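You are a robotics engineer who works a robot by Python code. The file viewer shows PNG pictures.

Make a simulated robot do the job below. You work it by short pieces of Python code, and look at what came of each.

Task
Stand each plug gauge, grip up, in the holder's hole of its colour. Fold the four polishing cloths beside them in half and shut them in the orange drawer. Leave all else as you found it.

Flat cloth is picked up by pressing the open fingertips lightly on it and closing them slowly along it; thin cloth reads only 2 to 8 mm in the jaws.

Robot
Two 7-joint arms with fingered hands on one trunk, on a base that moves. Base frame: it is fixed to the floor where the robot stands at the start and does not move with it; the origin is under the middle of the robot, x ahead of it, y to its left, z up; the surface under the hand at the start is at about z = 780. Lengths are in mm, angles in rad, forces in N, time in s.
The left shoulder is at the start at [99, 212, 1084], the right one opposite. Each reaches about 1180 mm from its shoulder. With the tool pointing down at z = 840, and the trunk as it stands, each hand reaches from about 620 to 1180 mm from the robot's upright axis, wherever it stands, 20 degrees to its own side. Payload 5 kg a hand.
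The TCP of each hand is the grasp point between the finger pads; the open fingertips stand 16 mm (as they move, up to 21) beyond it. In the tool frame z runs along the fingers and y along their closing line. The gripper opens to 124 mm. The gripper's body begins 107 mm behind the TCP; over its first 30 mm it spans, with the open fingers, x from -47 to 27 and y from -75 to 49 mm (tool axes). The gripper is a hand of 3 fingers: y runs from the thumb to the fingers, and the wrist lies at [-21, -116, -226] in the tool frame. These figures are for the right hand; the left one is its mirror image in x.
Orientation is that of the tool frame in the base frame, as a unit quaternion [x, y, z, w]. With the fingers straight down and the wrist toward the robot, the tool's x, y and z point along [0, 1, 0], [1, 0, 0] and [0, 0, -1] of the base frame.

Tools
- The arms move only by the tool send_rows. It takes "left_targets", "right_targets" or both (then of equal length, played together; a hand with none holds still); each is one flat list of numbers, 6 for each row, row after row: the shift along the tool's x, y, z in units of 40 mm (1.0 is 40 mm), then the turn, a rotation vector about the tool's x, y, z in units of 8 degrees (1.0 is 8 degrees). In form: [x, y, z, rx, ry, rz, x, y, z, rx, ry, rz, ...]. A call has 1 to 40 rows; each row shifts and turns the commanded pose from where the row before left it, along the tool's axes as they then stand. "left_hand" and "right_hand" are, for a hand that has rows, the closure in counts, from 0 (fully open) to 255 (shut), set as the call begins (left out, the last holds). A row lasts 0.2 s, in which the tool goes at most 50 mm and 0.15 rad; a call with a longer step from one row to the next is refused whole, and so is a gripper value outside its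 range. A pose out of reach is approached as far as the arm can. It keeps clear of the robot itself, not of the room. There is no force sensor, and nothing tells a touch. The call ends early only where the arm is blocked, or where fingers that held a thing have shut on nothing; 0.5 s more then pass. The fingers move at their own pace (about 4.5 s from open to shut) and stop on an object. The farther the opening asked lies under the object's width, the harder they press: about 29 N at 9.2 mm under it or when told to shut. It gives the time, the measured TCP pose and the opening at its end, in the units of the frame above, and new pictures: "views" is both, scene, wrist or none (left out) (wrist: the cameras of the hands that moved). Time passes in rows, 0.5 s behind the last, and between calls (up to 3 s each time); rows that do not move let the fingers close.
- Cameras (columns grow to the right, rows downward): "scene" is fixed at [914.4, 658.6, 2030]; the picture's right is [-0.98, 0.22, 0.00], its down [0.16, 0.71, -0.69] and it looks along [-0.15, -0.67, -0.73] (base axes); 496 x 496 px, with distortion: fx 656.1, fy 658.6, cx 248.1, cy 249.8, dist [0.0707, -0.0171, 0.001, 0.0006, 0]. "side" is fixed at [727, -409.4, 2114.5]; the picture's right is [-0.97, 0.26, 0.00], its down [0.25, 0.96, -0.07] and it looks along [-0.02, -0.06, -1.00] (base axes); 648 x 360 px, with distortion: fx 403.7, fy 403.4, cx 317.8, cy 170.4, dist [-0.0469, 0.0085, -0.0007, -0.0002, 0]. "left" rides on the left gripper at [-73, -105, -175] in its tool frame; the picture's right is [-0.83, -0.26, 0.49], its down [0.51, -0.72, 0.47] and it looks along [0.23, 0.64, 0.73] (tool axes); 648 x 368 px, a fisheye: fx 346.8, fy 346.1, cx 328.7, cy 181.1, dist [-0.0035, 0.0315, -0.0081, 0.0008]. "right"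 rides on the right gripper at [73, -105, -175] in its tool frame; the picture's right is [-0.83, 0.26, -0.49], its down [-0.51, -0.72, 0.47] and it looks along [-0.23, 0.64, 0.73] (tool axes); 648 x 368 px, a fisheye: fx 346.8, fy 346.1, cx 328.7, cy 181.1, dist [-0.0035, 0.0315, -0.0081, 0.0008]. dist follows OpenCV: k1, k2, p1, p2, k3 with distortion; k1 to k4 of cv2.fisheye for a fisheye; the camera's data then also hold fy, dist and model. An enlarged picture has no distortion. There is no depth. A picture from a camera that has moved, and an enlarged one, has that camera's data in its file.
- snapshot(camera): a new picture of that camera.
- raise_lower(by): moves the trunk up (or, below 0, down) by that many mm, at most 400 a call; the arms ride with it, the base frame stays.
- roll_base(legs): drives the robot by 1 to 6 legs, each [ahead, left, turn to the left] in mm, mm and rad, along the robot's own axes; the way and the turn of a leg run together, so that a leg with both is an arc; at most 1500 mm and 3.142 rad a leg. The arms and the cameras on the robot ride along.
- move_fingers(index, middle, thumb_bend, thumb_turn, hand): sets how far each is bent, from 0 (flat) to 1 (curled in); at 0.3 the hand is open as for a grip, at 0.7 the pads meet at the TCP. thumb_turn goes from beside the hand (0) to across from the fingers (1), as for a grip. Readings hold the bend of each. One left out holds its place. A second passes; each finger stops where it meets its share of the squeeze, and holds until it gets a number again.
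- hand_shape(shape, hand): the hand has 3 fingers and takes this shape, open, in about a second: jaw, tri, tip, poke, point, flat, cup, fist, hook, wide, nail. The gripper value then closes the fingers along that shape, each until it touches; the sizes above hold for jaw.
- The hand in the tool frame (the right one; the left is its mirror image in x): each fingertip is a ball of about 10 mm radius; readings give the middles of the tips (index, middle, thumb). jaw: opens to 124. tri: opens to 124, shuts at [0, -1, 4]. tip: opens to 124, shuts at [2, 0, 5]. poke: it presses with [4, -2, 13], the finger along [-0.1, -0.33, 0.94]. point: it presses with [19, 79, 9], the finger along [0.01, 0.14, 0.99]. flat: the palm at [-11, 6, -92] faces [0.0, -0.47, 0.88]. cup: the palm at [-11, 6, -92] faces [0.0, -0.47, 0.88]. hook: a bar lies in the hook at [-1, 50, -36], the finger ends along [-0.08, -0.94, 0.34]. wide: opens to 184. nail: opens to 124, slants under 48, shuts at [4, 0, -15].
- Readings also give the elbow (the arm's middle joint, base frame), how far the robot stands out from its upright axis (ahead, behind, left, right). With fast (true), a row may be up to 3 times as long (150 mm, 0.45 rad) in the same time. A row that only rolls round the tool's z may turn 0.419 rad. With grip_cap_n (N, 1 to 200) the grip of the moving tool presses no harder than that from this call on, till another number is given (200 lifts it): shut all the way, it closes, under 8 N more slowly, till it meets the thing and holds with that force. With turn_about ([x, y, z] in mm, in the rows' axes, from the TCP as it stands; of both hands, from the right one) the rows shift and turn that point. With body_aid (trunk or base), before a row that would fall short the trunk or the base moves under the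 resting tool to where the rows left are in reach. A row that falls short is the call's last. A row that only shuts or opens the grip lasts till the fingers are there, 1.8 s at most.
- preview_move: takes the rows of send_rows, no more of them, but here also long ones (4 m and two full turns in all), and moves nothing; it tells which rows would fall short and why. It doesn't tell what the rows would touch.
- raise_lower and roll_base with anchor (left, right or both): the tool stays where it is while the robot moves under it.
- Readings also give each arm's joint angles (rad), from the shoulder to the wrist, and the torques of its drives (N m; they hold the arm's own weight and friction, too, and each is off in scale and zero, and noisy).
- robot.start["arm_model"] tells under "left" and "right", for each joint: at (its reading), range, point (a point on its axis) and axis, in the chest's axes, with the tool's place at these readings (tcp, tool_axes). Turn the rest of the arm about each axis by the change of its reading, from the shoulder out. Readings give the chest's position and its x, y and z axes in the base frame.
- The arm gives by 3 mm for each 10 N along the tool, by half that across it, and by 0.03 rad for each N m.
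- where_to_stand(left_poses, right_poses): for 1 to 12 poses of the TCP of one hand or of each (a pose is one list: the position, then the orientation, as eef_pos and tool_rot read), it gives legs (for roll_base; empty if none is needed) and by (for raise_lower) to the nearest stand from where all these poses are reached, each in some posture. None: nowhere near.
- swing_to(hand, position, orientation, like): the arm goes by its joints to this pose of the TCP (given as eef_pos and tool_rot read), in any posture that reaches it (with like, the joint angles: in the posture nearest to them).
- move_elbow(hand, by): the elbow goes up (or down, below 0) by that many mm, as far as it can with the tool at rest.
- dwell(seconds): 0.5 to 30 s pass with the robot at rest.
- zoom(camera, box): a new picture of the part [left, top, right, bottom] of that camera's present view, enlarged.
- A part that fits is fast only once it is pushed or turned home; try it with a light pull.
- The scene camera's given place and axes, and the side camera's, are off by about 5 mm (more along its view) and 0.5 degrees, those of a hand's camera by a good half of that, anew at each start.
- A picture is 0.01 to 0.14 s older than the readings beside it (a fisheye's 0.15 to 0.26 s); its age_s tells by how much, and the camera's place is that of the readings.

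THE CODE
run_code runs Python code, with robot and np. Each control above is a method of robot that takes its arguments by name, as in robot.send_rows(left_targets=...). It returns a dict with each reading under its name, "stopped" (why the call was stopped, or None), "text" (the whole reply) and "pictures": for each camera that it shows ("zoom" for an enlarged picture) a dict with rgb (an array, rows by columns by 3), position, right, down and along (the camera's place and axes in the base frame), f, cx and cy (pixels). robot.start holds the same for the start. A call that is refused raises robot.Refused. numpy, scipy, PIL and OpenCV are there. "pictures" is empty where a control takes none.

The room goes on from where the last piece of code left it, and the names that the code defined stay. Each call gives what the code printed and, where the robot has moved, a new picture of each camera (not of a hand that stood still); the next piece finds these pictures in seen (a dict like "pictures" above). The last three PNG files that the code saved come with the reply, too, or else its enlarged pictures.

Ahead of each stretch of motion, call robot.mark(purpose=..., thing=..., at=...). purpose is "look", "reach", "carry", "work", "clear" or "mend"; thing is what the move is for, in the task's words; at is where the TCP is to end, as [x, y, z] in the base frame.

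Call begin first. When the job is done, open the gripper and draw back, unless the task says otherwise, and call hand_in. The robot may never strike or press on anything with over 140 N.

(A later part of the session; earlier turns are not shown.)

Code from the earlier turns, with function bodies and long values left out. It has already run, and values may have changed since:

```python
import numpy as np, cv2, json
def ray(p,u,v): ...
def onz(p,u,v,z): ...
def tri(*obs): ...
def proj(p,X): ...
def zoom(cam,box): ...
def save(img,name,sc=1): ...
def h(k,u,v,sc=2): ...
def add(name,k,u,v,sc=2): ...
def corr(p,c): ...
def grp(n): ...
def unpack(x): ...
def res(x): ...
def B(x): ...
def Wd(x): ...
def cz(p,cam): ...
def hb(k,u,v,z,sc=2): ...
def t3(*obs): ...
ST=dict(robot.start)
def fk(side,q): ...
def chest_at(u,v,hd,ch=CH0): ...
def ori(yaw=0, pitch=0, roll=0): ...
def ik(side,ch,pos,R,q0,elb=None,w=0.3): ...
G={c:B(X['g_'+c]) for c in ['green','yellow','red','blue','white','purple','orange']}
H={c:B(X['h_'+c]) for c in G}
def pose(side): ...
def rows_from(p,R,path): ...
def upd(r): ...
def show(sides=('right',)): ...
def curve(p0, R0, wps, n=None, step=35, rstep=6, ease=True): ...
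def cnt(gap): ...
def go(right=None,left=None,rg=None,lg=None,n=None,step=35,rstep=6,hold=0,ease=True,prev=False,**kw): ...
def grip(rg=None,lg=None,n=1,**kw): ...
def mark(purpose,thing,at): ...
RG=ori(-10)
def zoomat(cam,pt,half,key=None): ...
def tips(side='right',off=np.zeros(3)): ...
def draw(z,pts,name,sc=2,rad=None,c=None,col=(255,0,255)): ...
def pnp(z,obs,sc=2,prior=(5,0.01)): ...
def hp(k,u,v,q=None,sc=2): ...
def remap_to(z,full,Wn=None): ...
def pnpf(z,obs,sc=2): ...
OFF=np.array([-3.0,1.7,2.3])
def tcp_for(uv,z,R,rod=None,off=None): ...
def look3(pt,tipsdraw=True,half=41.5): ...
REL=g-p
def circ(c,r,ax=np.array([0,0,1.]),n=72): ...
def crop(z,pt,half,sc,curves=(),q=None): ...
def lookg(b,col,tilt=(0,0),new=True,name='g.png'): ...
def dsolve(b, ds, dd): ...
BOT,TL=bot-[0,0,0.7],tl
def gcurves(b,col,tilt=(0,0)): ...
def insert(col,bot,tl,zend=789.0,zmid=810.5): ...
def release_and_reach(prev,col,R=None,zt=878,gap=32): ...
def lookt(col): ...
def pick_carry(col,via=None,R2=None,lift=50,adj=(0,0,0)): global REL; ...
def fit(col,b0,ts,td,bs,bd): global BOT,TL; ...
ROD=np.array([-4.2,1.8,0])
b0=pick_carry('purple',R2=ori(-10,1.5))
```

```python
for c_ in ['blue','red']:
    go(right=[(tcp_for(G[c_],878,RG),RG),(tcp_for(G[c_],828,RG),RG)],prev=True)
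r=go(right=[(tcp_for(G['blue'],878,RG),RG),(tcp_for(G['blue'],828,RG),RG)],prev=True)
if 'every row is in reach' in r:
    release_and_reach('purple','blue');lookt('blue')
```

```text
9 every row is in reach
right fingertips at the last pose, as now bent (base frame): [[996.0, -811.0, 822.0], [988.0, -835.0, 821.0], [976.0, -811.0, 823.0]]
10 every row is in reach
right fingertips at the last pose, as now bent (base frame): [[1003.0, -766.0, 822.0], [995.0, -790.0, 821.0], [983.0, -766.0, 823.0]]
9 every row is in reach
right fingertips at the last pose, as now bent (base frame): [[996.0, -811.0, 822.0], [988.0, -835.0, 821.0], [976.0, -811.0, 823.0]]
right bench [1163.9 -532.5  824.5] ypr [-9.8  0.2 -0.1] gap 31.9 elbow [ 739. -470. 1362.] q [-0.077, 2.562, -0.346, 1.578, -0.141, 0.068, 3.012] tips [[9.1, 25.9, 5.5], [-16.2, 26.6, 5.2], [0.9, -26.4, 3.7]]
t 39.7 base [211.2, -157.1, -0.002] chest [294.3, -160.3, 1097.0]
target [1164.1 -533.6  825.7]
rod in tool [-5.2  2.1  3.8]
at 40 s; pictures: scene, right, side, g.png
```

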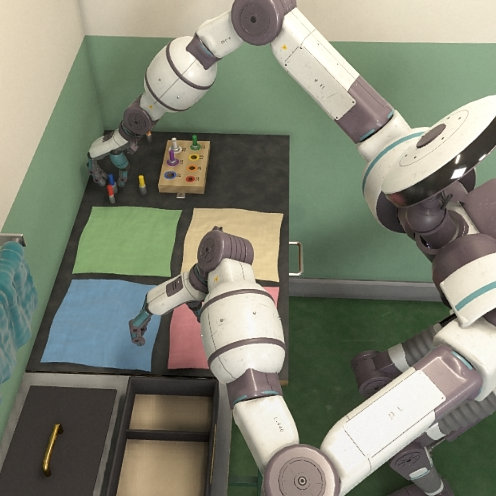

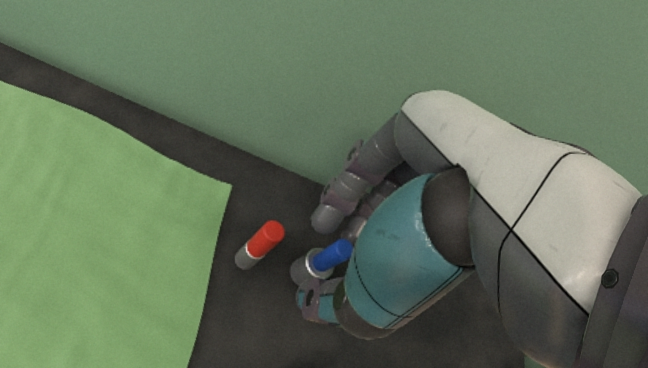

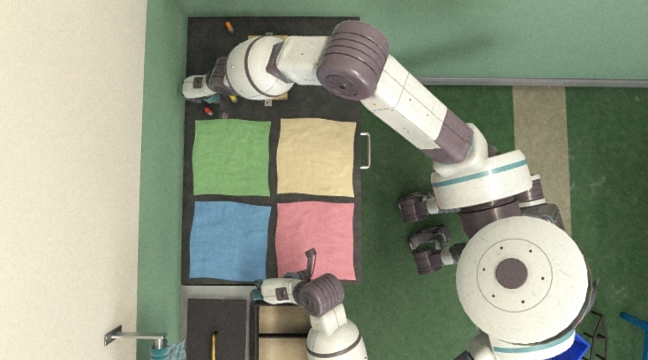

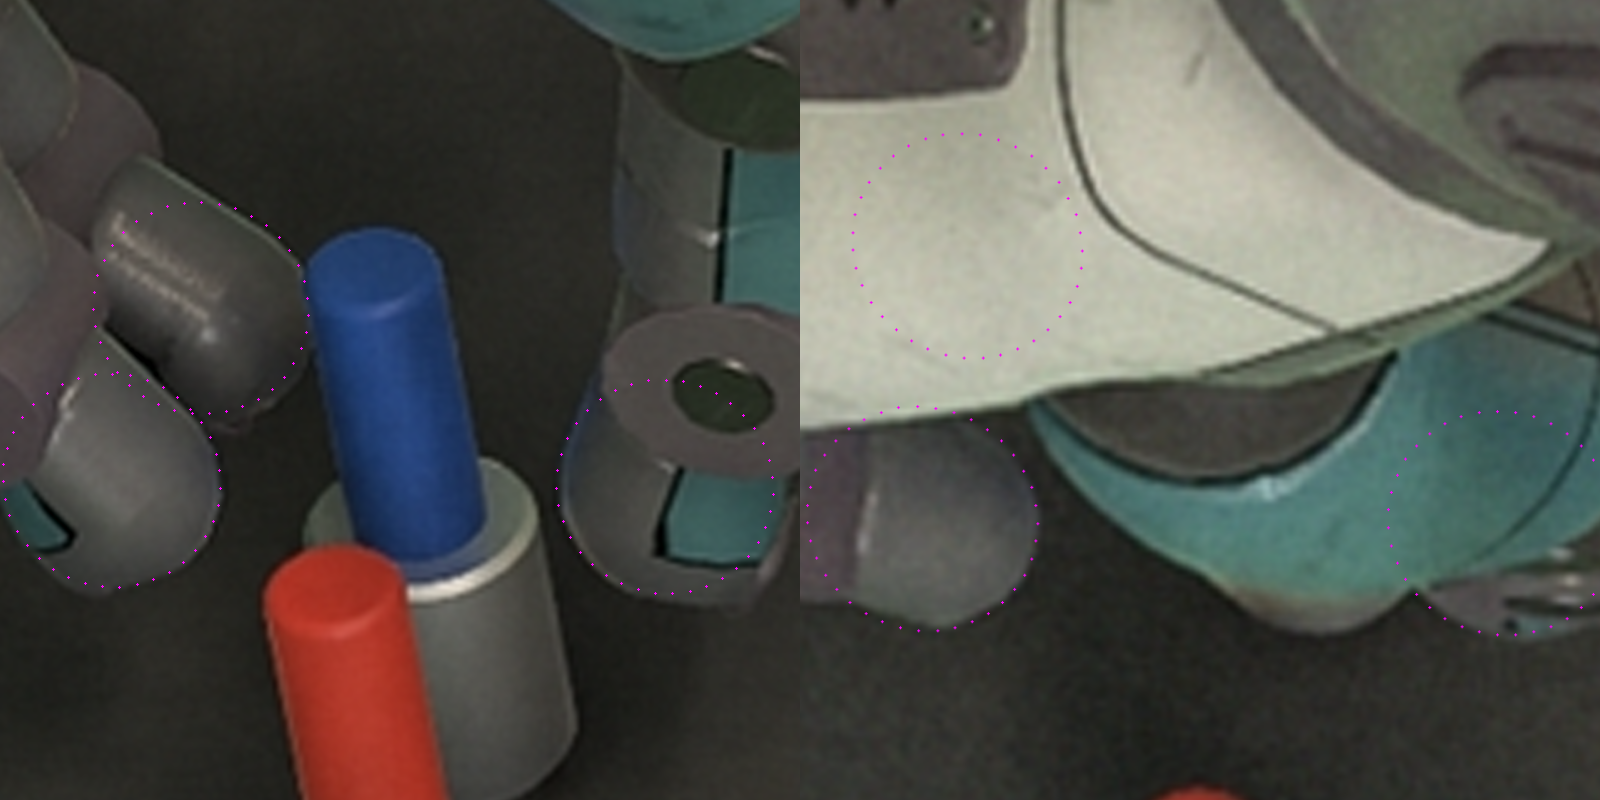

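```python
def chest(): return np.array(ST['chest position']),np.array(ST['chest axes']).T
p=B(pose('right')[0]);t=np.array([H['blue'][0],H['blue'][1],813])-REL
np.set_printoptions(precision=2)
for R2 in [ori(-10,2,-1),ori(-18,2,-1)]:
    w=[(p+[0,0,30],RG),(p+[-10,-12,56],RG),(t+[16,0,15],R2),(t,R2)]
    go(right=w,step=22,prev=True)
    q=np.array(ST['right_joint angles'])
    for pp_,RR in curve(*pose('right'),w,step=22):
        q,e,pts=ik('right',chest(),pp_,RR,q);print(q,round(e,1),pts[3].round())
np.set_printoptions(precision=1)
```

```text
13 right hand would fall short: row 3 (row 3: joint 2, 7 at its end (1 is at the shoulder); short by 10.0 mm and 0.017 rad; another posture of the arm reaches the last pose; with body_aid the robot looks for a place from which the rows are in reach)
right fingertips at the last pose, as now bent (base frame): [[846.0, -822.0, 855.0], [836.0, -845.0, 856.0], [794.0, -808.0, 855.0]]
[-0.06  2.55 -0.34  1.58 -0.13  0.08  2.98] 5.0 [ 733. -477. 1364.]
[-0.03  2.55 -0.35  1.58 -0.13  0.1   2.98] 7.3 [ 727. -479. 1370.]
[-0.    2.55 -0.36  1.58 -0.14  0.12  2.98] 9.7 [ 718. -481. 1378.]
[ 0.04  2.55 -0.38  1.59 -0.16  0.15  2.98] 8.6 [ 704. -486. 1389.]
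[ 0.07  2.55 -0.4   1.62 -0.17  0.13  2.98] 6.6 [ 697. -488. 1395.]
[ 0.1   2.55 -0.44  1.67 -0.18  0.09  2.98] 4.7 [ 686. -492. 1403.]
[ 0.14  2.55 -0.47  1.73 -0.2   0.06  2.98] 3.1 [ 672. -497. 1412.]
[ 0.19  2.55 -0.51  1.79 -0.22  0.02  2.98] 1.9 [ 657. -502. 1420.]
[ 0.23  2.55 -0.55  1.85  0.24 -0.02  2.49] 0.0 [ 642. -507. 1428.]
[ 0.28  2.53 -0.58  1.91  0.22 -0.05  2.48] 0.0 [ 626. -517. 1433.]
[ 0.31  2.52 -0.6   1.94  0.21 -0.08  2.47] 0.0 [ 614. -524. 1435.]
[ 0.32  2.51 -0.61  1.97  0.2  -0.1   2.46] 0.0 [ 611. -532. 1432.]
[ 0.33  2.5  -0.61  1.98  0.19 -0.12  2.46] 0.0 [ 609. -537. 1430.]
13 right hand would fall short: row 3, 9 (row 3: joint 2, 7 at its end (1 is at the shoulder); short by 10.0 mm and 0.017 rad; another posture of the arm reaches the last pose; with body_aid the robot looks for a place from which the rows are in reach)
right fingertips at the last pose, as now bent (base frame): [[846.0, -826.0, 855.0], [832.0, -847.0, 855.0], [796.0, -805.0, 855.0]]
[-0.06  2.55 -0.34  1.58 -0.13  0.08  2.98] 5.0 [ 733. -477. 1364.]
[-0.03  2.55 -0.35  1.58 -0.13  0.1   2.98] 7.3 [ 727. -479. 1370.]
[-0.    2.55 -0.36  1.58 -0.14  0.12  2.98] 9.7 [ 718. -481. 1378.]
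[ 0.04  2.55 -0.38  1.59 -0.16  0.15  2.98] 8.6 [ 704. -486. 1389.]
[ 0.06  2.55 -0.41  1.62 -0.15  0.12  2.98] 9.9 [ 697. -488. 1395.]
[ 0.1   2.55 -0.44  1.67 -0.15  0.09  2.98] 11.4 [ 686. -492. 1402.]
[ 0.14  2.55 -0.48  1.73 -0.15  0.05  2.98] 13.1 [ 673. -497. 1411.]
[ 0.18  2.55 -0.52  1.79 -0.16  0.01  2.98] 14.9 [ 659. -502. 1419.]
[ 0.23  2.55 -0.53  1.87  1.08 -0.1   1.75] 0.0 [ 642. -506. 1429.]
[ 0.31  2.5  -0.53  1.92  1.02 -0.18  1.76] 0.0 [ 617. -532. 1428.]
[ 0.36  2.47 -0.54  1.96  0.99 -0.24  1.77] 0.0 [ 601. -549. 1426.]
[ 0.39  2.43 -0.54  1.99  0.95 -0.27  1.78] 0.0 [ 592. -564. 1418.]
[ 0.4   2.41 -0.55  2.    0.92 -0.3   1.78] 0.0 [ 587. -574. 1412.]
at 40 s; pictures: scene, side
```

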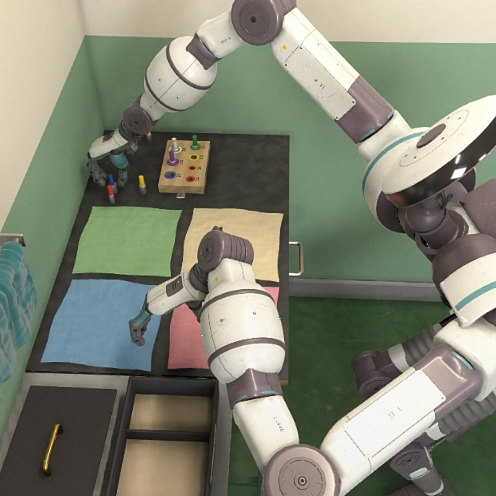

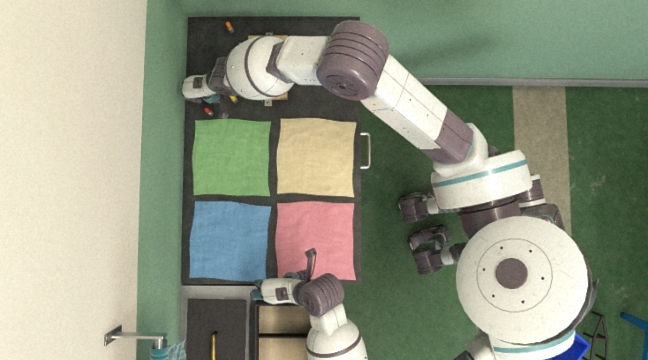

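```python
np.set_printoptions(precision=2)
for w in [[(p+[-3,-8,25],ori(-8)),(p+[-20,-28,52],ori(-4)),(t+[20,-4,17],ori(-8,2,-1)),(t,ori(-10,2,-1))],
          [(p+[-2,-2,25],ori(-4)),(p+[-16,-14,55],ori(2)),(t+[20,4,17],ori(-4,2,-1)),(t,ori(-6,2,-1))],
          [(p+[-3,-12,22],RG),(p+[-22,-42,50],RG),(t+[25,-3,17],ori(-10,2,-1)),(t,ori(-10,2,-1))]]:
    go(right=w,step=22,prev=True)
    q=np.array(ST['right_joint angles'])
    for pp_,RR in curve(*pose('right'),w,step=22):
        q,e,pts=ik('right',chest(),pp_,RR,q);print(q,round(e,1),pts[3].round())
np.set_printoptions(precision=1)
```

```text
13 every row is in reach
right fingertips at the last pose, as now bent (base frame): [[846.0, -822.0, 855.0], [836.0, -845.0, 855.0], [794.0, -808.0, 855.0]]
[-0.06  2.55 -0.34  1.57 -0.14  0.08  2.98] 2.7 [ 733. -477. 1364.]
[-0.03  2.55 -0.35  1.58 -0.16  0.1   2.98] 0.8 [ 726. -479. 1370.]
[ 0.    2.53 -0.36  1.58 -0.18  0.13  2.95] 0.0 [ 714. -489. 1377.]
[ 0.06  2.49 -0.37  1.58 -0.21  0.16  2.91] 0.0 [ 695. -508. 1382.]
[ 0.1   2.48 -0.39  1.61 -0.22  0.15  2.89] 0.0 [ 684. -517. 1387.]
[ 0.14  2.48 -0.43  1.66 -0.22  0.12  2.89] 0.0 [ 673. -520. 1395.]
[ 0.18  2.49 -0.47  1.72 -0.23  0.08  2.89] 0.0 [ 660. -522. 1404.]
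[ 0.22  2.5  -0.51  1.78 -0.23  0.04  2.89] 0.0 [ 646. -525. 1413.]
[ 0.26  2.5  -0.55  1.84 -0.23  0.01  2.89] 0.0 [ 632. -526. 1422.]
[ 0.29  2.51 -0.59  1.9  -0.23 -0.03  2.88] 0.0 [ 621. -526. 1430.]
[ 0.31  2.53 -0.61  1.94 -0.23 -0.06  2.89] 0.0 [ 615. -524. 1435.]
[ 0.3   2.53 -0.62  1.96 -0.22 -0.09  2.89] 0.0 [ 618. -521. 1436.]
[ 0.29  2.53 -0.63  1.98 -0.21 -0.12  2.9 ] 0.0 [ 620. -519. 1435.]
13 every row is in reach
right fingertips at the last pose, as now bent (base frame): [[846.0, -820.0, 855.0], [837.0, -844.0, 855.0], [794.0, -810.0, 855.0]]
[-0.06  2.55 -0.34  1.58 -0.15  0.09  2.97] 0.0 [ 733. -477. 1364.]
[-0.02  2.52 -0.33  1.57 -0.18  0.12  2.93] 0.0 [ 722. -491. 1367.]
[ 0.03  2.48 -0.32  1.57 -0.21  0.16  2.88] 0.0 [ 706. -508. 1371.]
[ 0.09  2.44 -0.32  1.57 -0.25  0.21  2.82] 0.0 [ 686. -530. 1374.]
[ 0.12  2.43 -0.34  1.61 -0.26  0.19  2.82] 0.0 [ 676. -535. 1379.]
[ 0.16  2.44 -0.39  1.66 -0.26  0.15  2.82] 0.0 [ 665. -536. 1389.]
[ 0.2   2.45 -0.43  1.72 -0.26  0.11  2.82] 0.0 [ 651. -538. 1399.]
[ 0.25  2.46 -0.48  1.78 -0.26  0.07  2.82] 0.0 [ 637. -539. 1408.]
[ 0.29  2.47 -0.53  1.84 -0.26  0.03  2.82] 0.0 [ 624. -540. 1417.]
[ 0.32  2.48 -0.57  1.9  -0.26 -0.01  2.82] 0.0 [ 612. -541. 1425.]
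[ 0.34  2.49 -0.6   1.93 -0.26 -0.04  2.83] 0.0 [ 605. -541. 1429.]
[ 0.34  2.49 -0.61  1.95 -0.25 -0.07  2.83] 0.0 [ 606. -541. 1428.]
[ 0.33  2.49 -0.62  1.97 -0.25 -0.08  2.83] 0.0 [ 607. -541. 1427.]
13 every row is in reach
right fingertips at the last pose, as now bent (base frame): [[846.0, -822.0, 855.0], [836.0, -845.0, 855.0], [795.0, -808.0, 855.0]]
[-0.06  2.55 -0.35  1.57 -0.13  0.08  2.98] 3.7 [ 733. -477. 1364.]
[-0.04  2.55 -0.36  1.57 -0.14  0.1   2.98] 3.6 [ 727. -479. 1369.]
[-0.01  2.55 -0.38  1.58 -0.14  0.12  2.98] 1.7 [ 719. -482. 1377.]
[ 0.03  2.54 -0.41  1.58 -0.15  0.14  2.97] 0.0 [ 706. -490. 1385.]
[ 0.07  2.53 -0.43  1.61 -0.16  0.13  2.96] 0.0 [ 696. -496. 1391.]
[ 0.1   2.53 -0.45  1.66 -0.17  0.1   2.95] 0.0 [ 685. -499. 1399.]
[ 0.14  2.53 -0.48  1.72 -0.18  0.06  2.94] 0.0 [ 672. -503. 1408.]
[ 0.19  2.54 -0.52  1.78 -0.19  0.02  2.93] 0.0 [ 657. -506. 1418.]
[ 0.23  2.54 -0.56  1.84 -0.2  -0.01  2.93] 0.0 [ 642. -510. 1426.]
[ 0.27  2.54 -0.59  1.9  -0.21 -0.05  2.92] 0.0 [ 629. -512. 1434.]
[ 0.29  2.54 -0.61  1.94 -0.21 -0.07  2.91] 0.0 [ 622. -515. 1437.]
[ 0.29  2.54 -0.62  1.96 -0.22 -0.1   2.91] 0.0 [ 620. -517. 1436.]
[ 0.29  2.53 -0.63  1.98 -0.22 -0.12  2.9 ] 0.0 [ 620. -519. 1435.]
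at 40 s; pictures: scene, side
```

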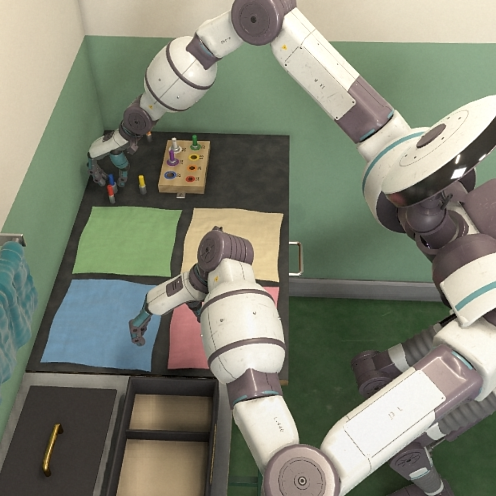

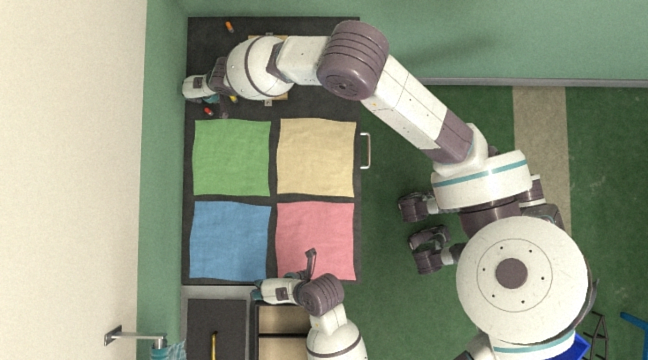

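```python
def pick_carry2(col,mid,R2,rel0=(-4,-1.5),lastlift=17):
    global REL
    grip(rg=255,n=4,grip_cap_n=10);print('tips',ST['right_fingertips'])
    p,R=pose('right');p=B(p)
    rel=np.array([rel0[0],rel0[1],780-p[2]])
    relt=RG.T@Wd(rel-OFF)
    REL=B(R2@relt)+OFF
    t=np.array([H[col][0],H[col][1],813])-REL
    mark('carry',col+' plug gauge',t-[0,0,24])
    w=[(p+np.array(m[0]),m[1]) for m in mid]
    d=t-w[-1][0];d[2]=0;d/=np.linalg.norm(d)
    go(right=w+[(t-d*20+[0,0,lastlift],R2),(t,R2)],step=22);show()
    b=B(pose('right')[0])+REL;print('foot guess',b,'hole',H[col])
    lookg(b,col);return b
b0=pick_carry2('blue',[([-2,-5,25],ori(-5)),([-20,-26,54],ori(-2))],ori(-8,3,-1.5))
```

```text
tips [[8.9, 5.2, 4.1], [-15.8, 10.3, 4.5], [1.1, -12.1, 2.8]]
right bench [1004.9 -579.3  858.5] ypr [-7.9 -1.9  2.9] gap 1.7 elbow [ 605. -543. 1427.] q [0.34, 2.485, -0.609, 1.983, 0.133, -0.129, 2.468] tips [[7.8, 4.6, 4.8], [-15.4, 9.2, 4.4], [1.1, -12.1, 2.8]]
t 45.2 base [211.1, -157.1, -0.002] chest [294.0, -161.4, 1096.1]
foot guess [1003.2 -582.3  814.4] hole [1003.  -583.3  808. ]
at 45 s; pictures: scene, right, side, g.png
```

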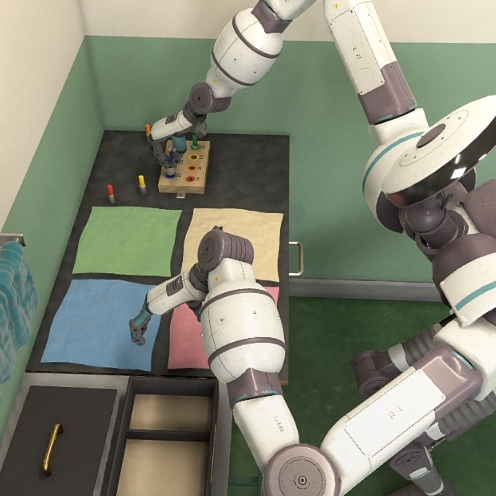

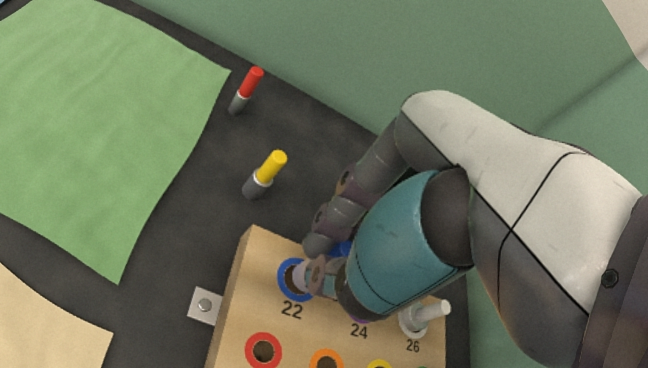

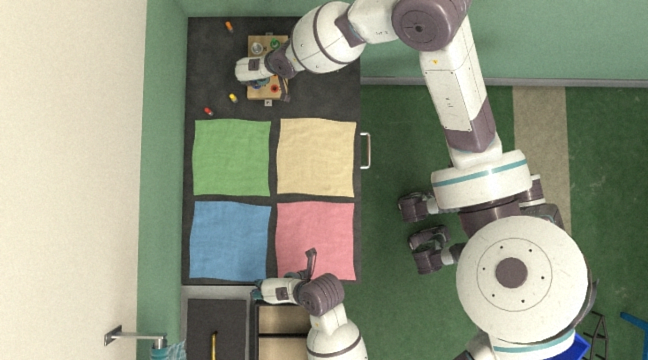

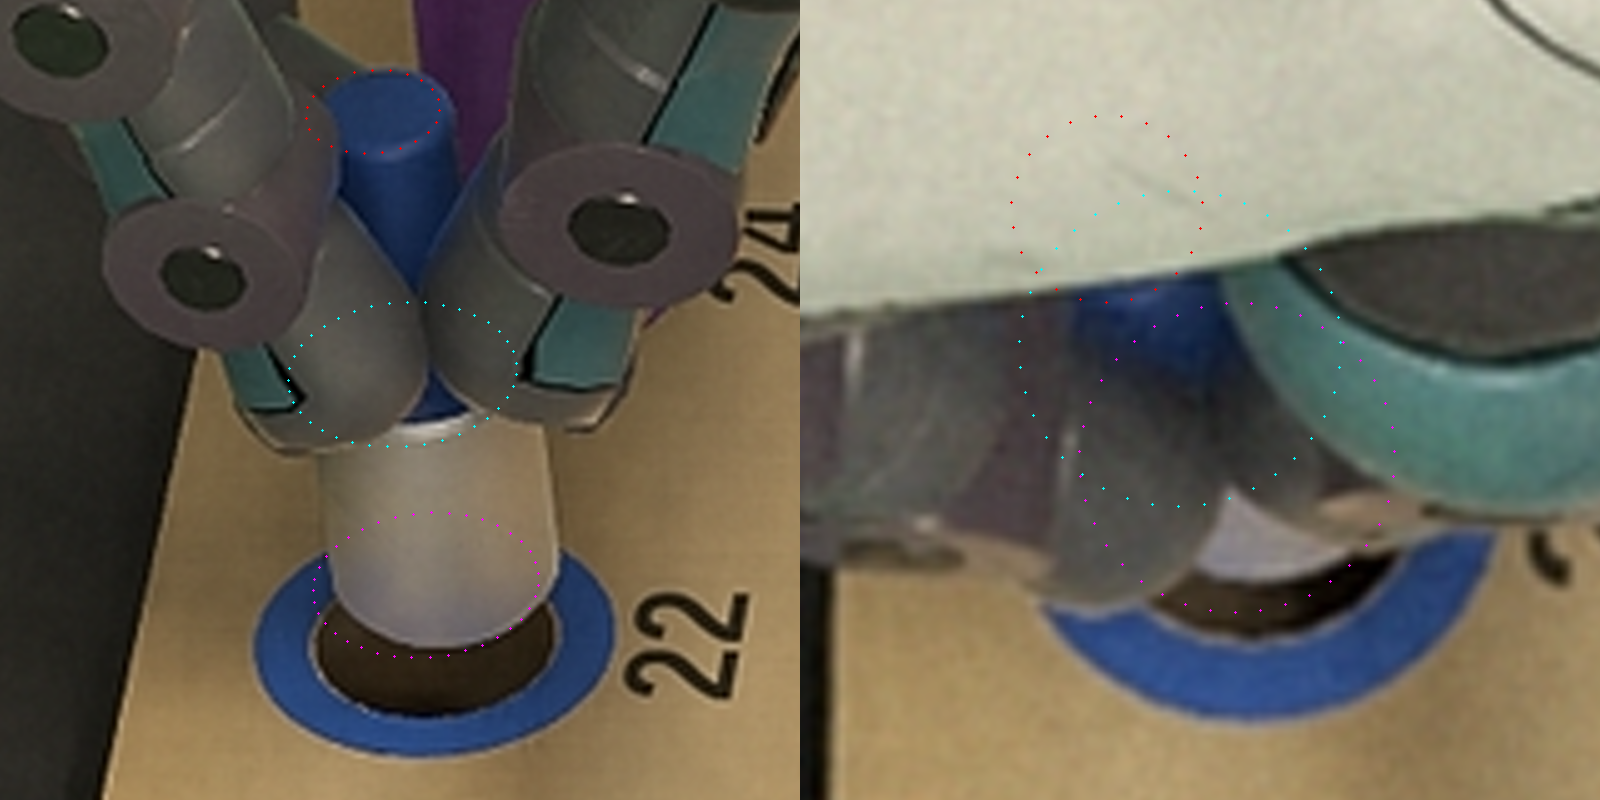

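```python
fit('blue',b0,(16,1),(24,3),(17,-9),(26,-30))
```

```text
top [1001.6 -582.1  873.5] foot [1001.7 -584.7  813.6] res [0.1 0.2] tilt [-0.1  2.5] len 59.94363555197994 off hole [-1.3 -1.4  5.6]
at 45 s; pictures: g.png
```

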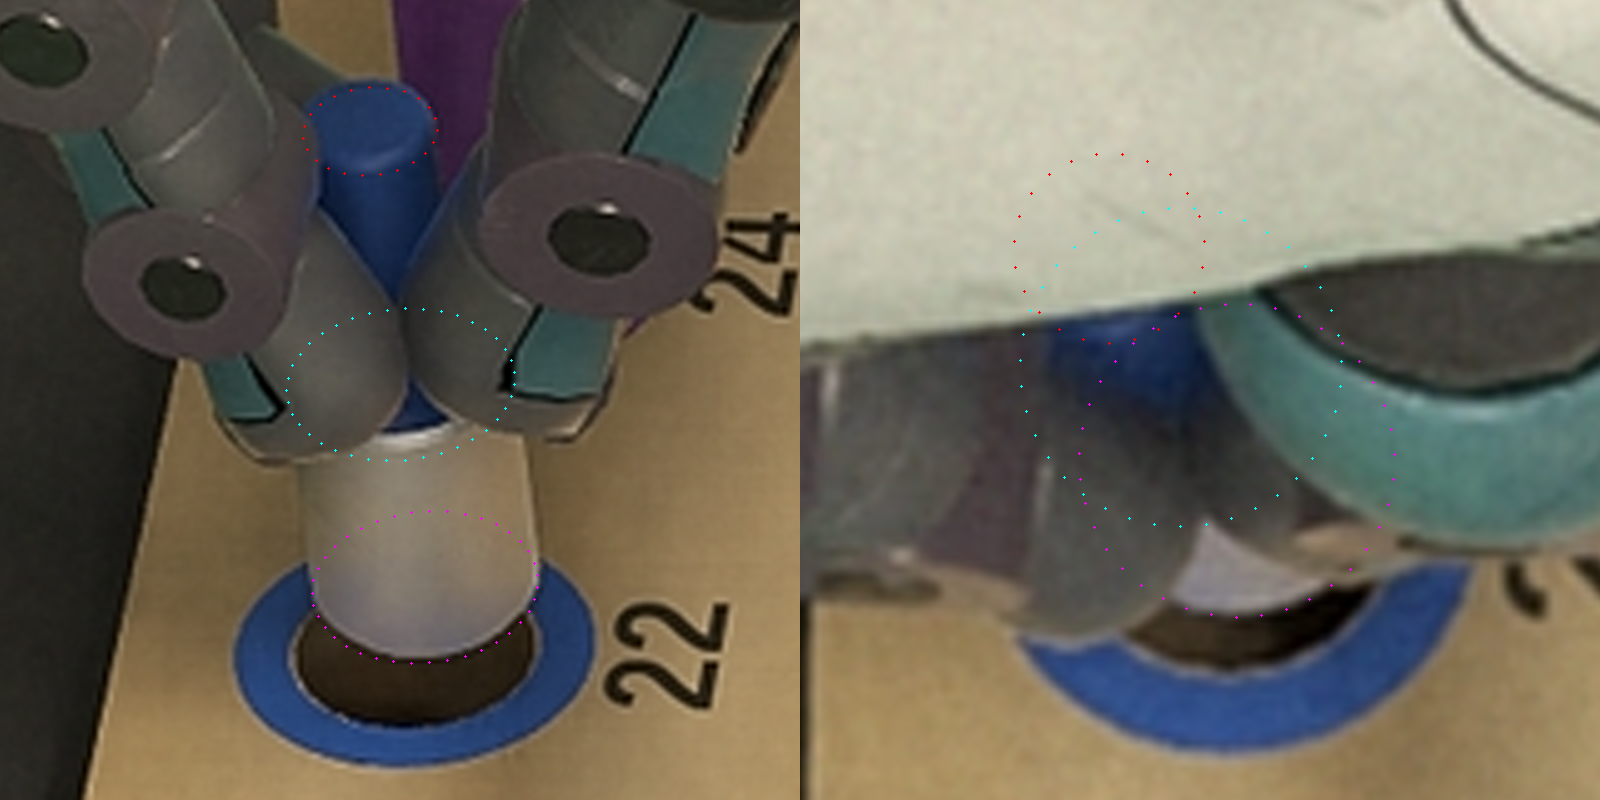

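```python
insert('blue',BOT+[0,-0.1,0.4],np.radians([-0.1,2.1]))
lookg([H['blue'][0],H['blue'][1],789],'blue')
```

```text
right bench [1005.8 -579.8  833.1] ypr [-7.8  0.   2.5] gap 1.7 elbow [ 609. -566. 1405.] q [0.328, 2.419, -0.595, 1.965, 0.129, -0.138, 2.449] tips [[7.8, 4.6, 4.8], [-15.4, 9.2, 4.4], [1.1, -12.1, 2.8]]
t 47.2 base [211.1, -157.1, -0.002] chest [294.0, -161.4, 1096.1]
target [1006.2 -579.4  833.7]
at 47 s; pictures: scene, right, side, g.png
```

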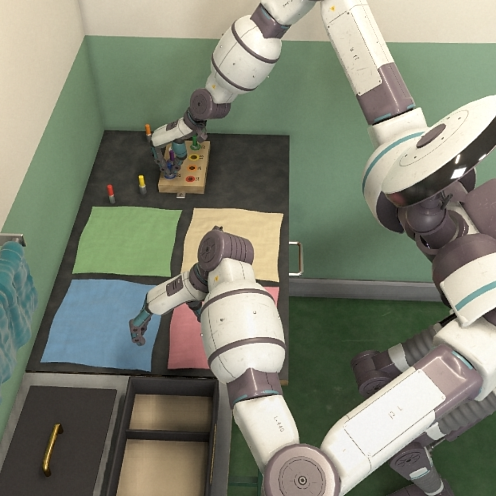

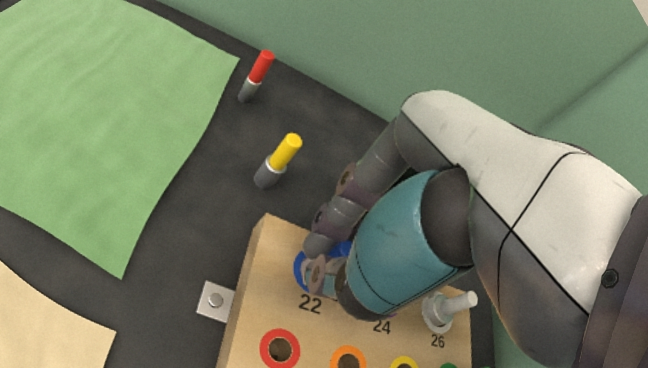

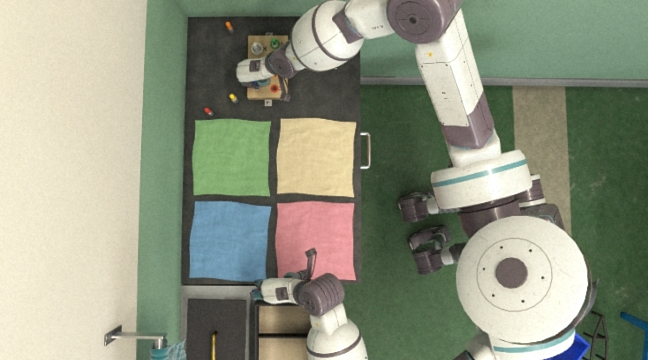

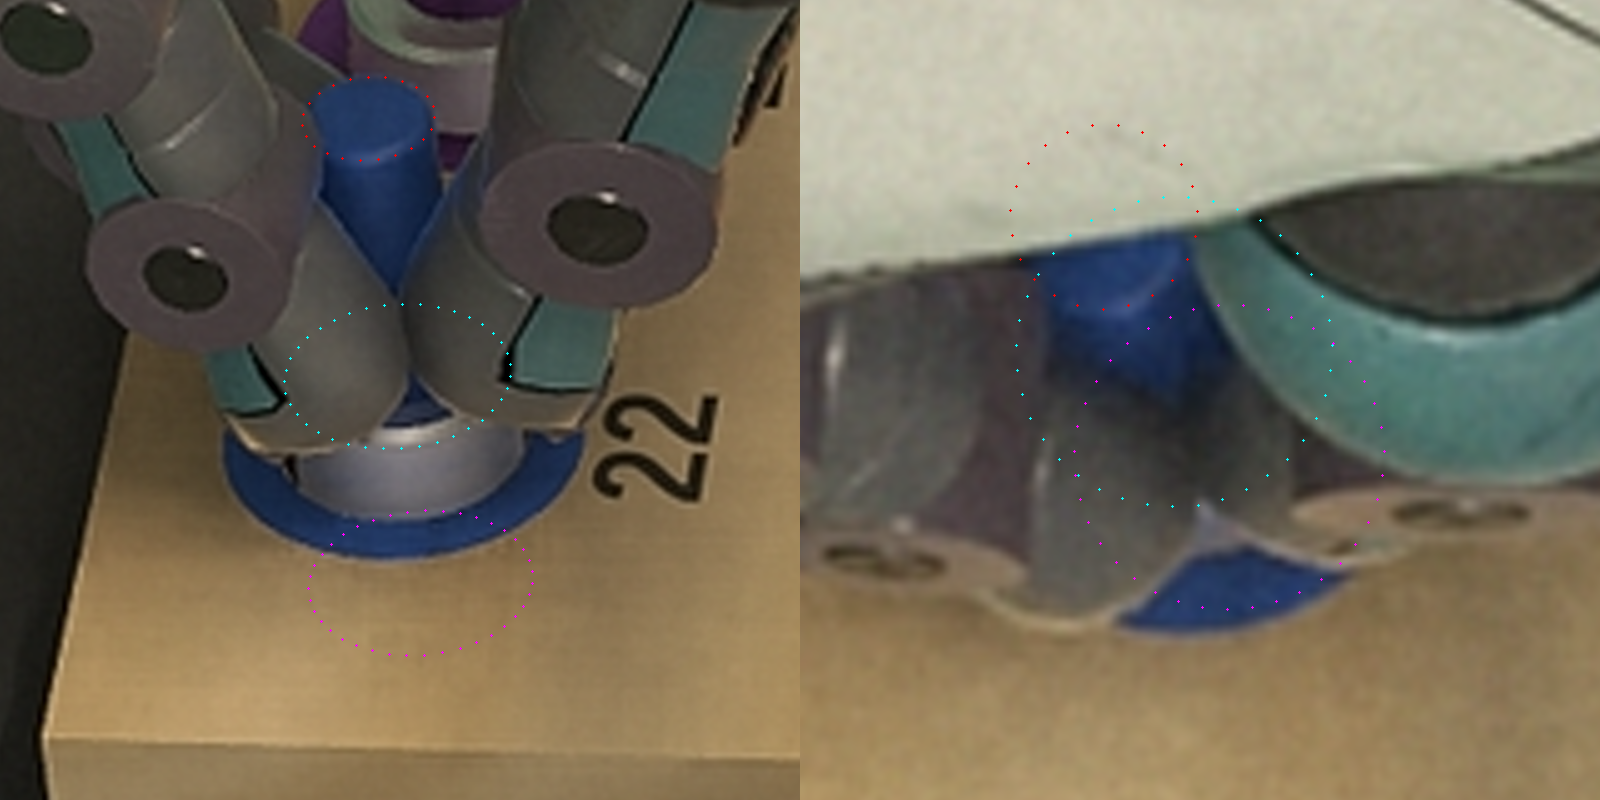

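```python
def reach_wps(col,R,zt=878):
    p,R0=pose('right');p=B(p)
    t=tcp_for(G[col],828,R);d=t-p;d[2]=0;d/=np.linalg.norm(d)
    a=np.array([p[0],p[1],0]);b=np.array([t[0],t[1],0])
    return [(a+[0,0,zt-16],R0),(a+d*22+[0,0,zt+4],None),(b-d*22+[0,0,zt],R),(b+[0,0,zt-22],R),(t,R)],t
def check(w,side='right',step=30,verbose=True):
    r=go(**{side:w},step=step,prev=True)
    q=np.array(ST[side+'_joint angles']);np.set_printoptions(precision=2)
    for i,(pp_,RR) in enumerate(curve(*pose(side),w,step=step)):
        q,e,pts=ik(side,chest(),pp_,RR,q)
        if verbose and i%2==0: print(i,q,round(e,1),pts[3].round(),pts[5].round())
    np.set_printoptions(precision=1)
    return 'every row is in reach' in r
RY=ori(-3)
w,t=reach_wps('yellow',RY)
th=np.array([H['yellow'][0]+3,H['yellow'][1]+2,858])
ok=check(w+[(t+[0,0,35],RY),(t+[-20,-14,76],RY),(th+[14,14,36],ori(-10,2.5)),(th,None),(th-[0,0,24],None)])
```

```text
19 every row is in reach
right fingertips at the last pose, as now bent (base frame): [[750.0, -883.0, 829.0], [743.0, -906.0, 829.0], [731.0, -882.0, 831.0]]
0 [ 0.34  2.44 -0.6   1.97  0.13 -0.12  2.45] 0.0 [ 606. -561. 1412.] [ 879. -584. 1064.]
2 [ 0.36  2.49 -0.61  1.96  0.16 -0.07  2.47] 0.0 [ 600. -541. 1431.] [ 885. -580. 1095.]
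4 [ 0.25  2.53 -0.51  1.86  0.17  0.04  2.48] 0.0 [ 637. -515. 1427.] [ 937. -561. 1104.]
6 [ 0.13  2.49 -0.43  1.81  0.17 -0.01  2.48] 0.0 [ 675. -519. 1393.] [ 962. -548. 1056.]
8 [ 0.2   2.55 -0.47  1.81  0.18  0.06  2.5 ] 0.0 [ 655. -503. 1421.] [ 959. -550. 1102.]
10 [ 0.32  2.54 -0.55  1.87 -0.07  0.07  2.71] 0.0 [ 614. -520. 1438.] [ 924. -573. 1126.]
12 [ 0.43  2.49 -0.68  1.92 -0.1   0.04  2.67] 0.0 [ 572. -551. 1439.] [ 875. -616. 1122.]
14 [ 0.54  2.46 -0.79  1.96 -0.13  0.01  2.65] 0.0 [ 537. -576. 1435.] [ 834. -651. 1114.]
16 [ 0.55  2.39 -0.83  1.96 -0.16 -0.04  2.62] 0.0 [ 535. -601. 1412.] [ 819. -665. 1078.]
18 [ 0.53  2.35 -0.83  1.96 -0.17 -0.08  2.61] 0.0 [ 544. -612. 1398.] [ 819. -665. 1054.]
at 47 s; pictures: scene, side
```

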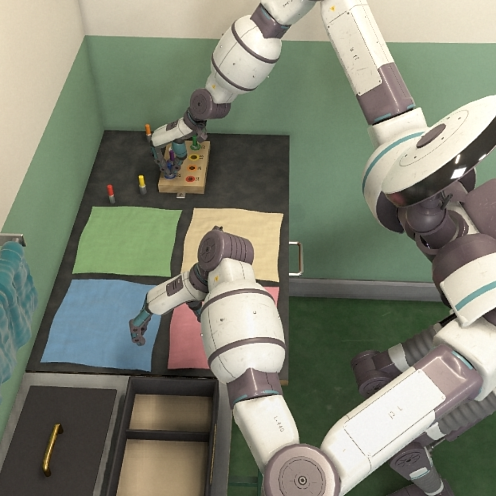

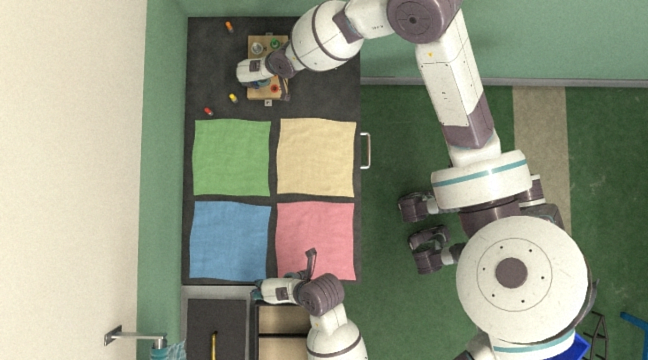

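```python
release_and_reach('blue','yellow',R=RY)
p,R=pose('right');rt=R.T@(Wd([G['yellow'][0],G['yellow'][1],823])-p-Wd(OFF));print('rod in tool',rt)
if np.linalg.norm(rt[:2]-ROD[:2])<3:
    b0=pick_carry2('yellow',[([0,0,36],RY),([-22,-16,78],RY)],ori(-10,2.5,-0.5),lastlift=38)
```

```text
right bench [1078.3 -532.5  825.3] ypr [-3.2  0.1 -0.1] gap 31.9 elbow [ 677. -522. 1389.] q [0.122, 2.478, -0.422, 1.806, 0.222, -0.019, 2.428] tips [[6.9, 25.5, 4.4], [-15.0, 25.6, 4.8], [0.2, -27.0, 4.0]]
t 50.9 base [211.1, -157.1, -0.002] chest [294.2, -161.2, 1096.1]
target [1078.4 -532.6  825.7]
rod in tool [-4.4  2.   4.6]
tips [[7.0, 2.1, 3.7], [-15.4, 9.1, 5.3], [0.5, -13.1, 3.0]]
right bench [ 944.4 -666.7  858.2] ypr [-10.2  -0.6   2. ] gap 0.0 elbow [ 534. -601. 1413.] q [0.553, 2.391, -0.831, 1.965, 0.199, -0.042, 2.251] tips [[8.4, -0.3, 4.1], [-16.5, 9.7, 6.0], [0.0, -13.9, 4.1]]
t 56.8 base [211.1, -157.1, -0.002] chest [294.0, -161.6, 1096.1]
foot guess [ 942.4 -668.9  813. ] hole [ 943. -668.  808.]
at 57 s; pictures: scene, right, side, g.png
```

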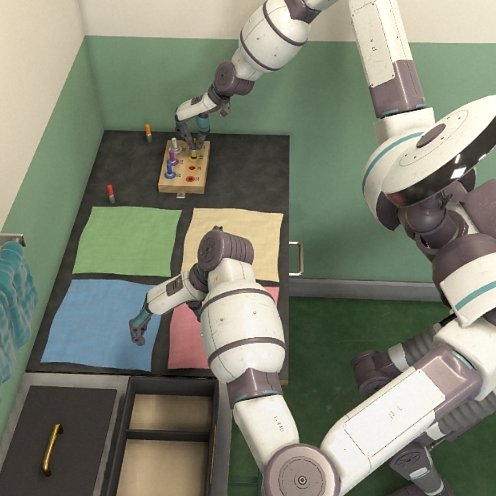

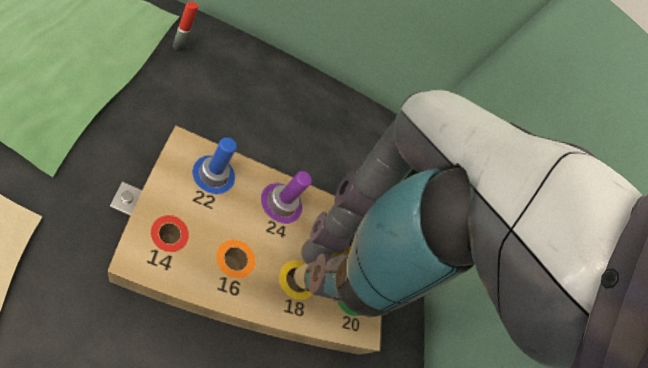

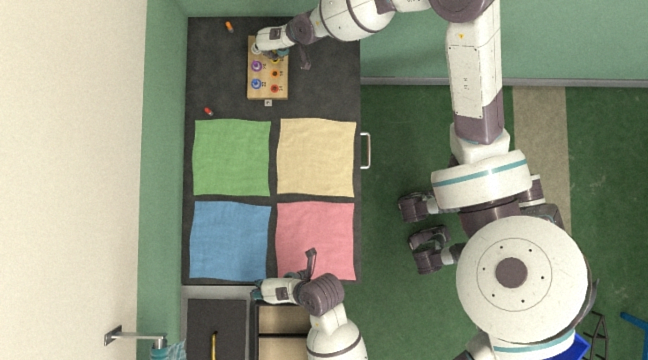

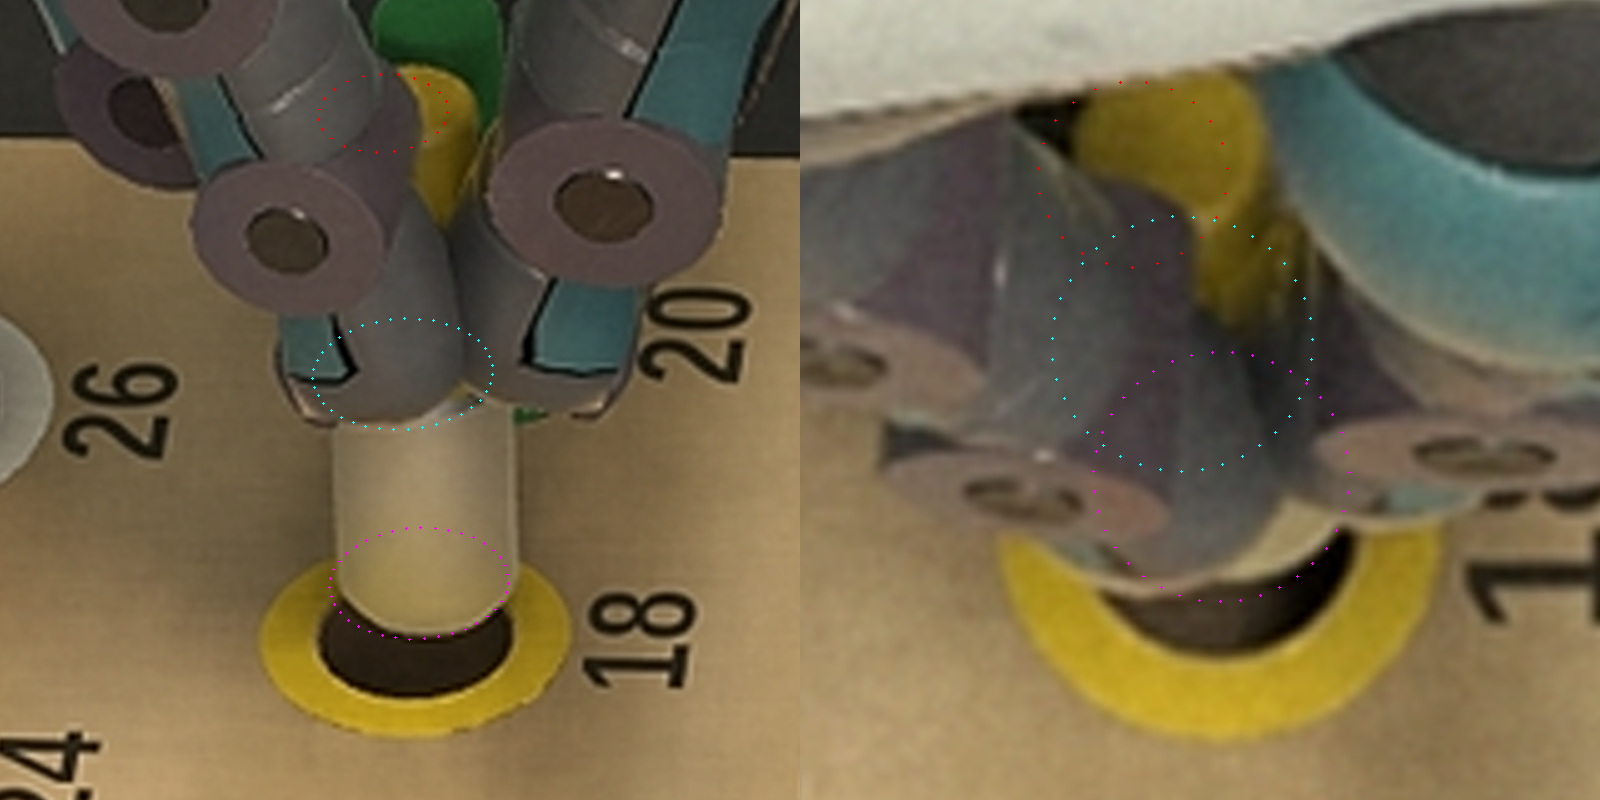

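```python
fit('yellow',b0,(30,-10),(37,-27),(7,-2),(10,-17))
```

```text
top [ 939.8 -670.9  871.7] foot [ 941.9 -670.6  811.9] res [0.1 0.1] tilt [-2.  -0.4] len 59.8539490542388 off hole [-1.1 -2.5  3.9]
at 57 s; pictures: g.png
```

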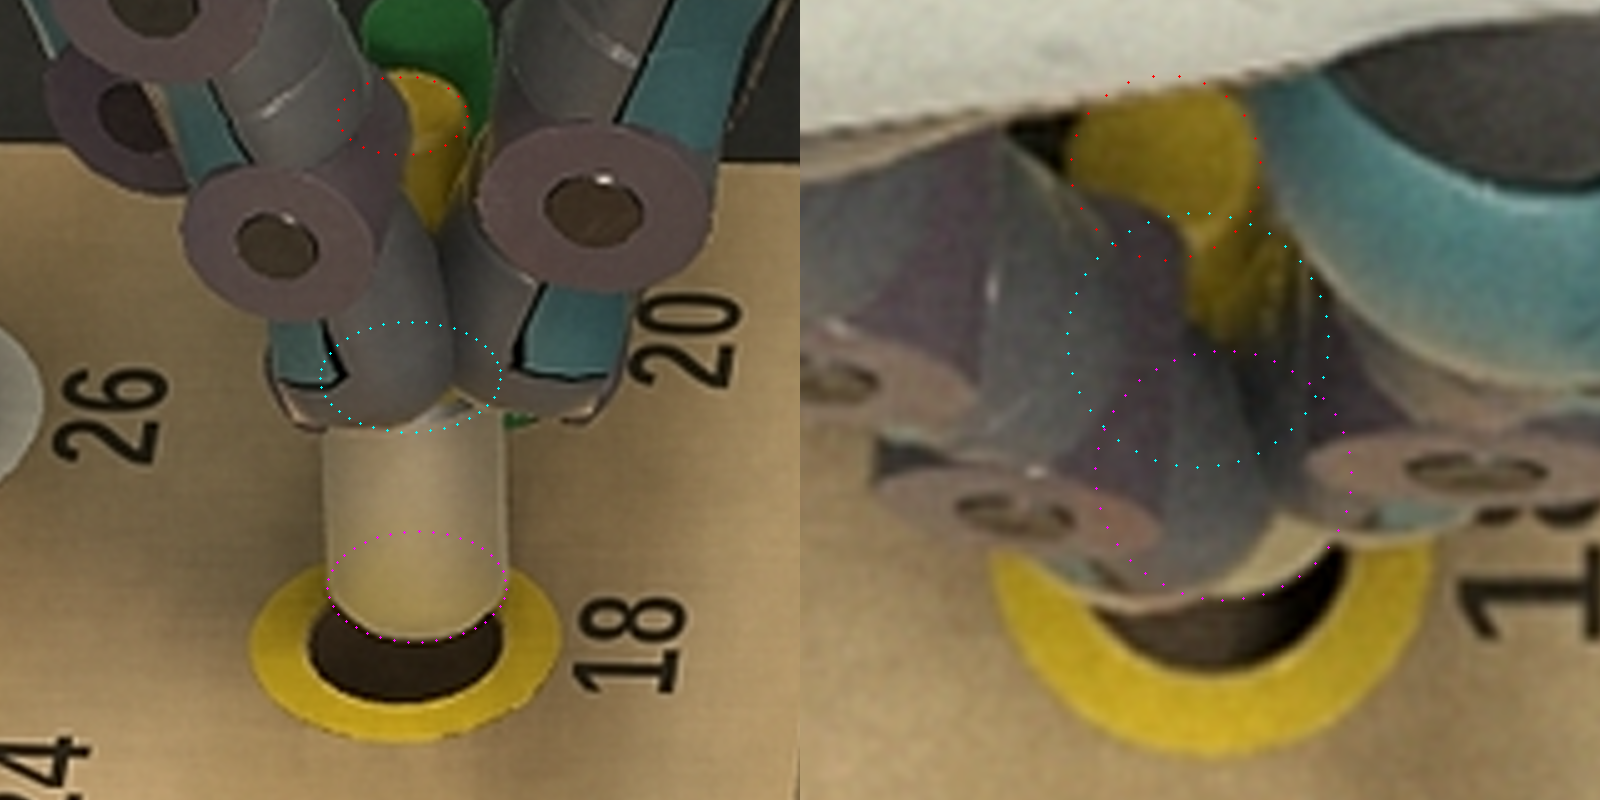

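```python
insert('yellow',BOT+[0,0,0.2],np.radians([-1.9,-0.8]))
lookg([H['yellow'][0],H['yellow'][1],789],'yellow')
```

```text
right bench [ 948.  -662.9  835.3] ypr [-10.2  -1.4   0.7] gap 0.0 elbow [ 556. -601. 1404.] q [0.492, 2.374, -0.799, 1.955, 0.211, -0.065, 2.246] tips [[8.4, -0.3, 4.1], [-16.5, 9.7, 6.0], [0.0, -13.9, 4.1]]
t 59.0 base [211.1, -157.1, -0.002] chest [294.0, -161.4, 1096.1]
target [ 947.1 -663.5  834.9]
at 59 s; pictures: scene, right, side, g.png
```

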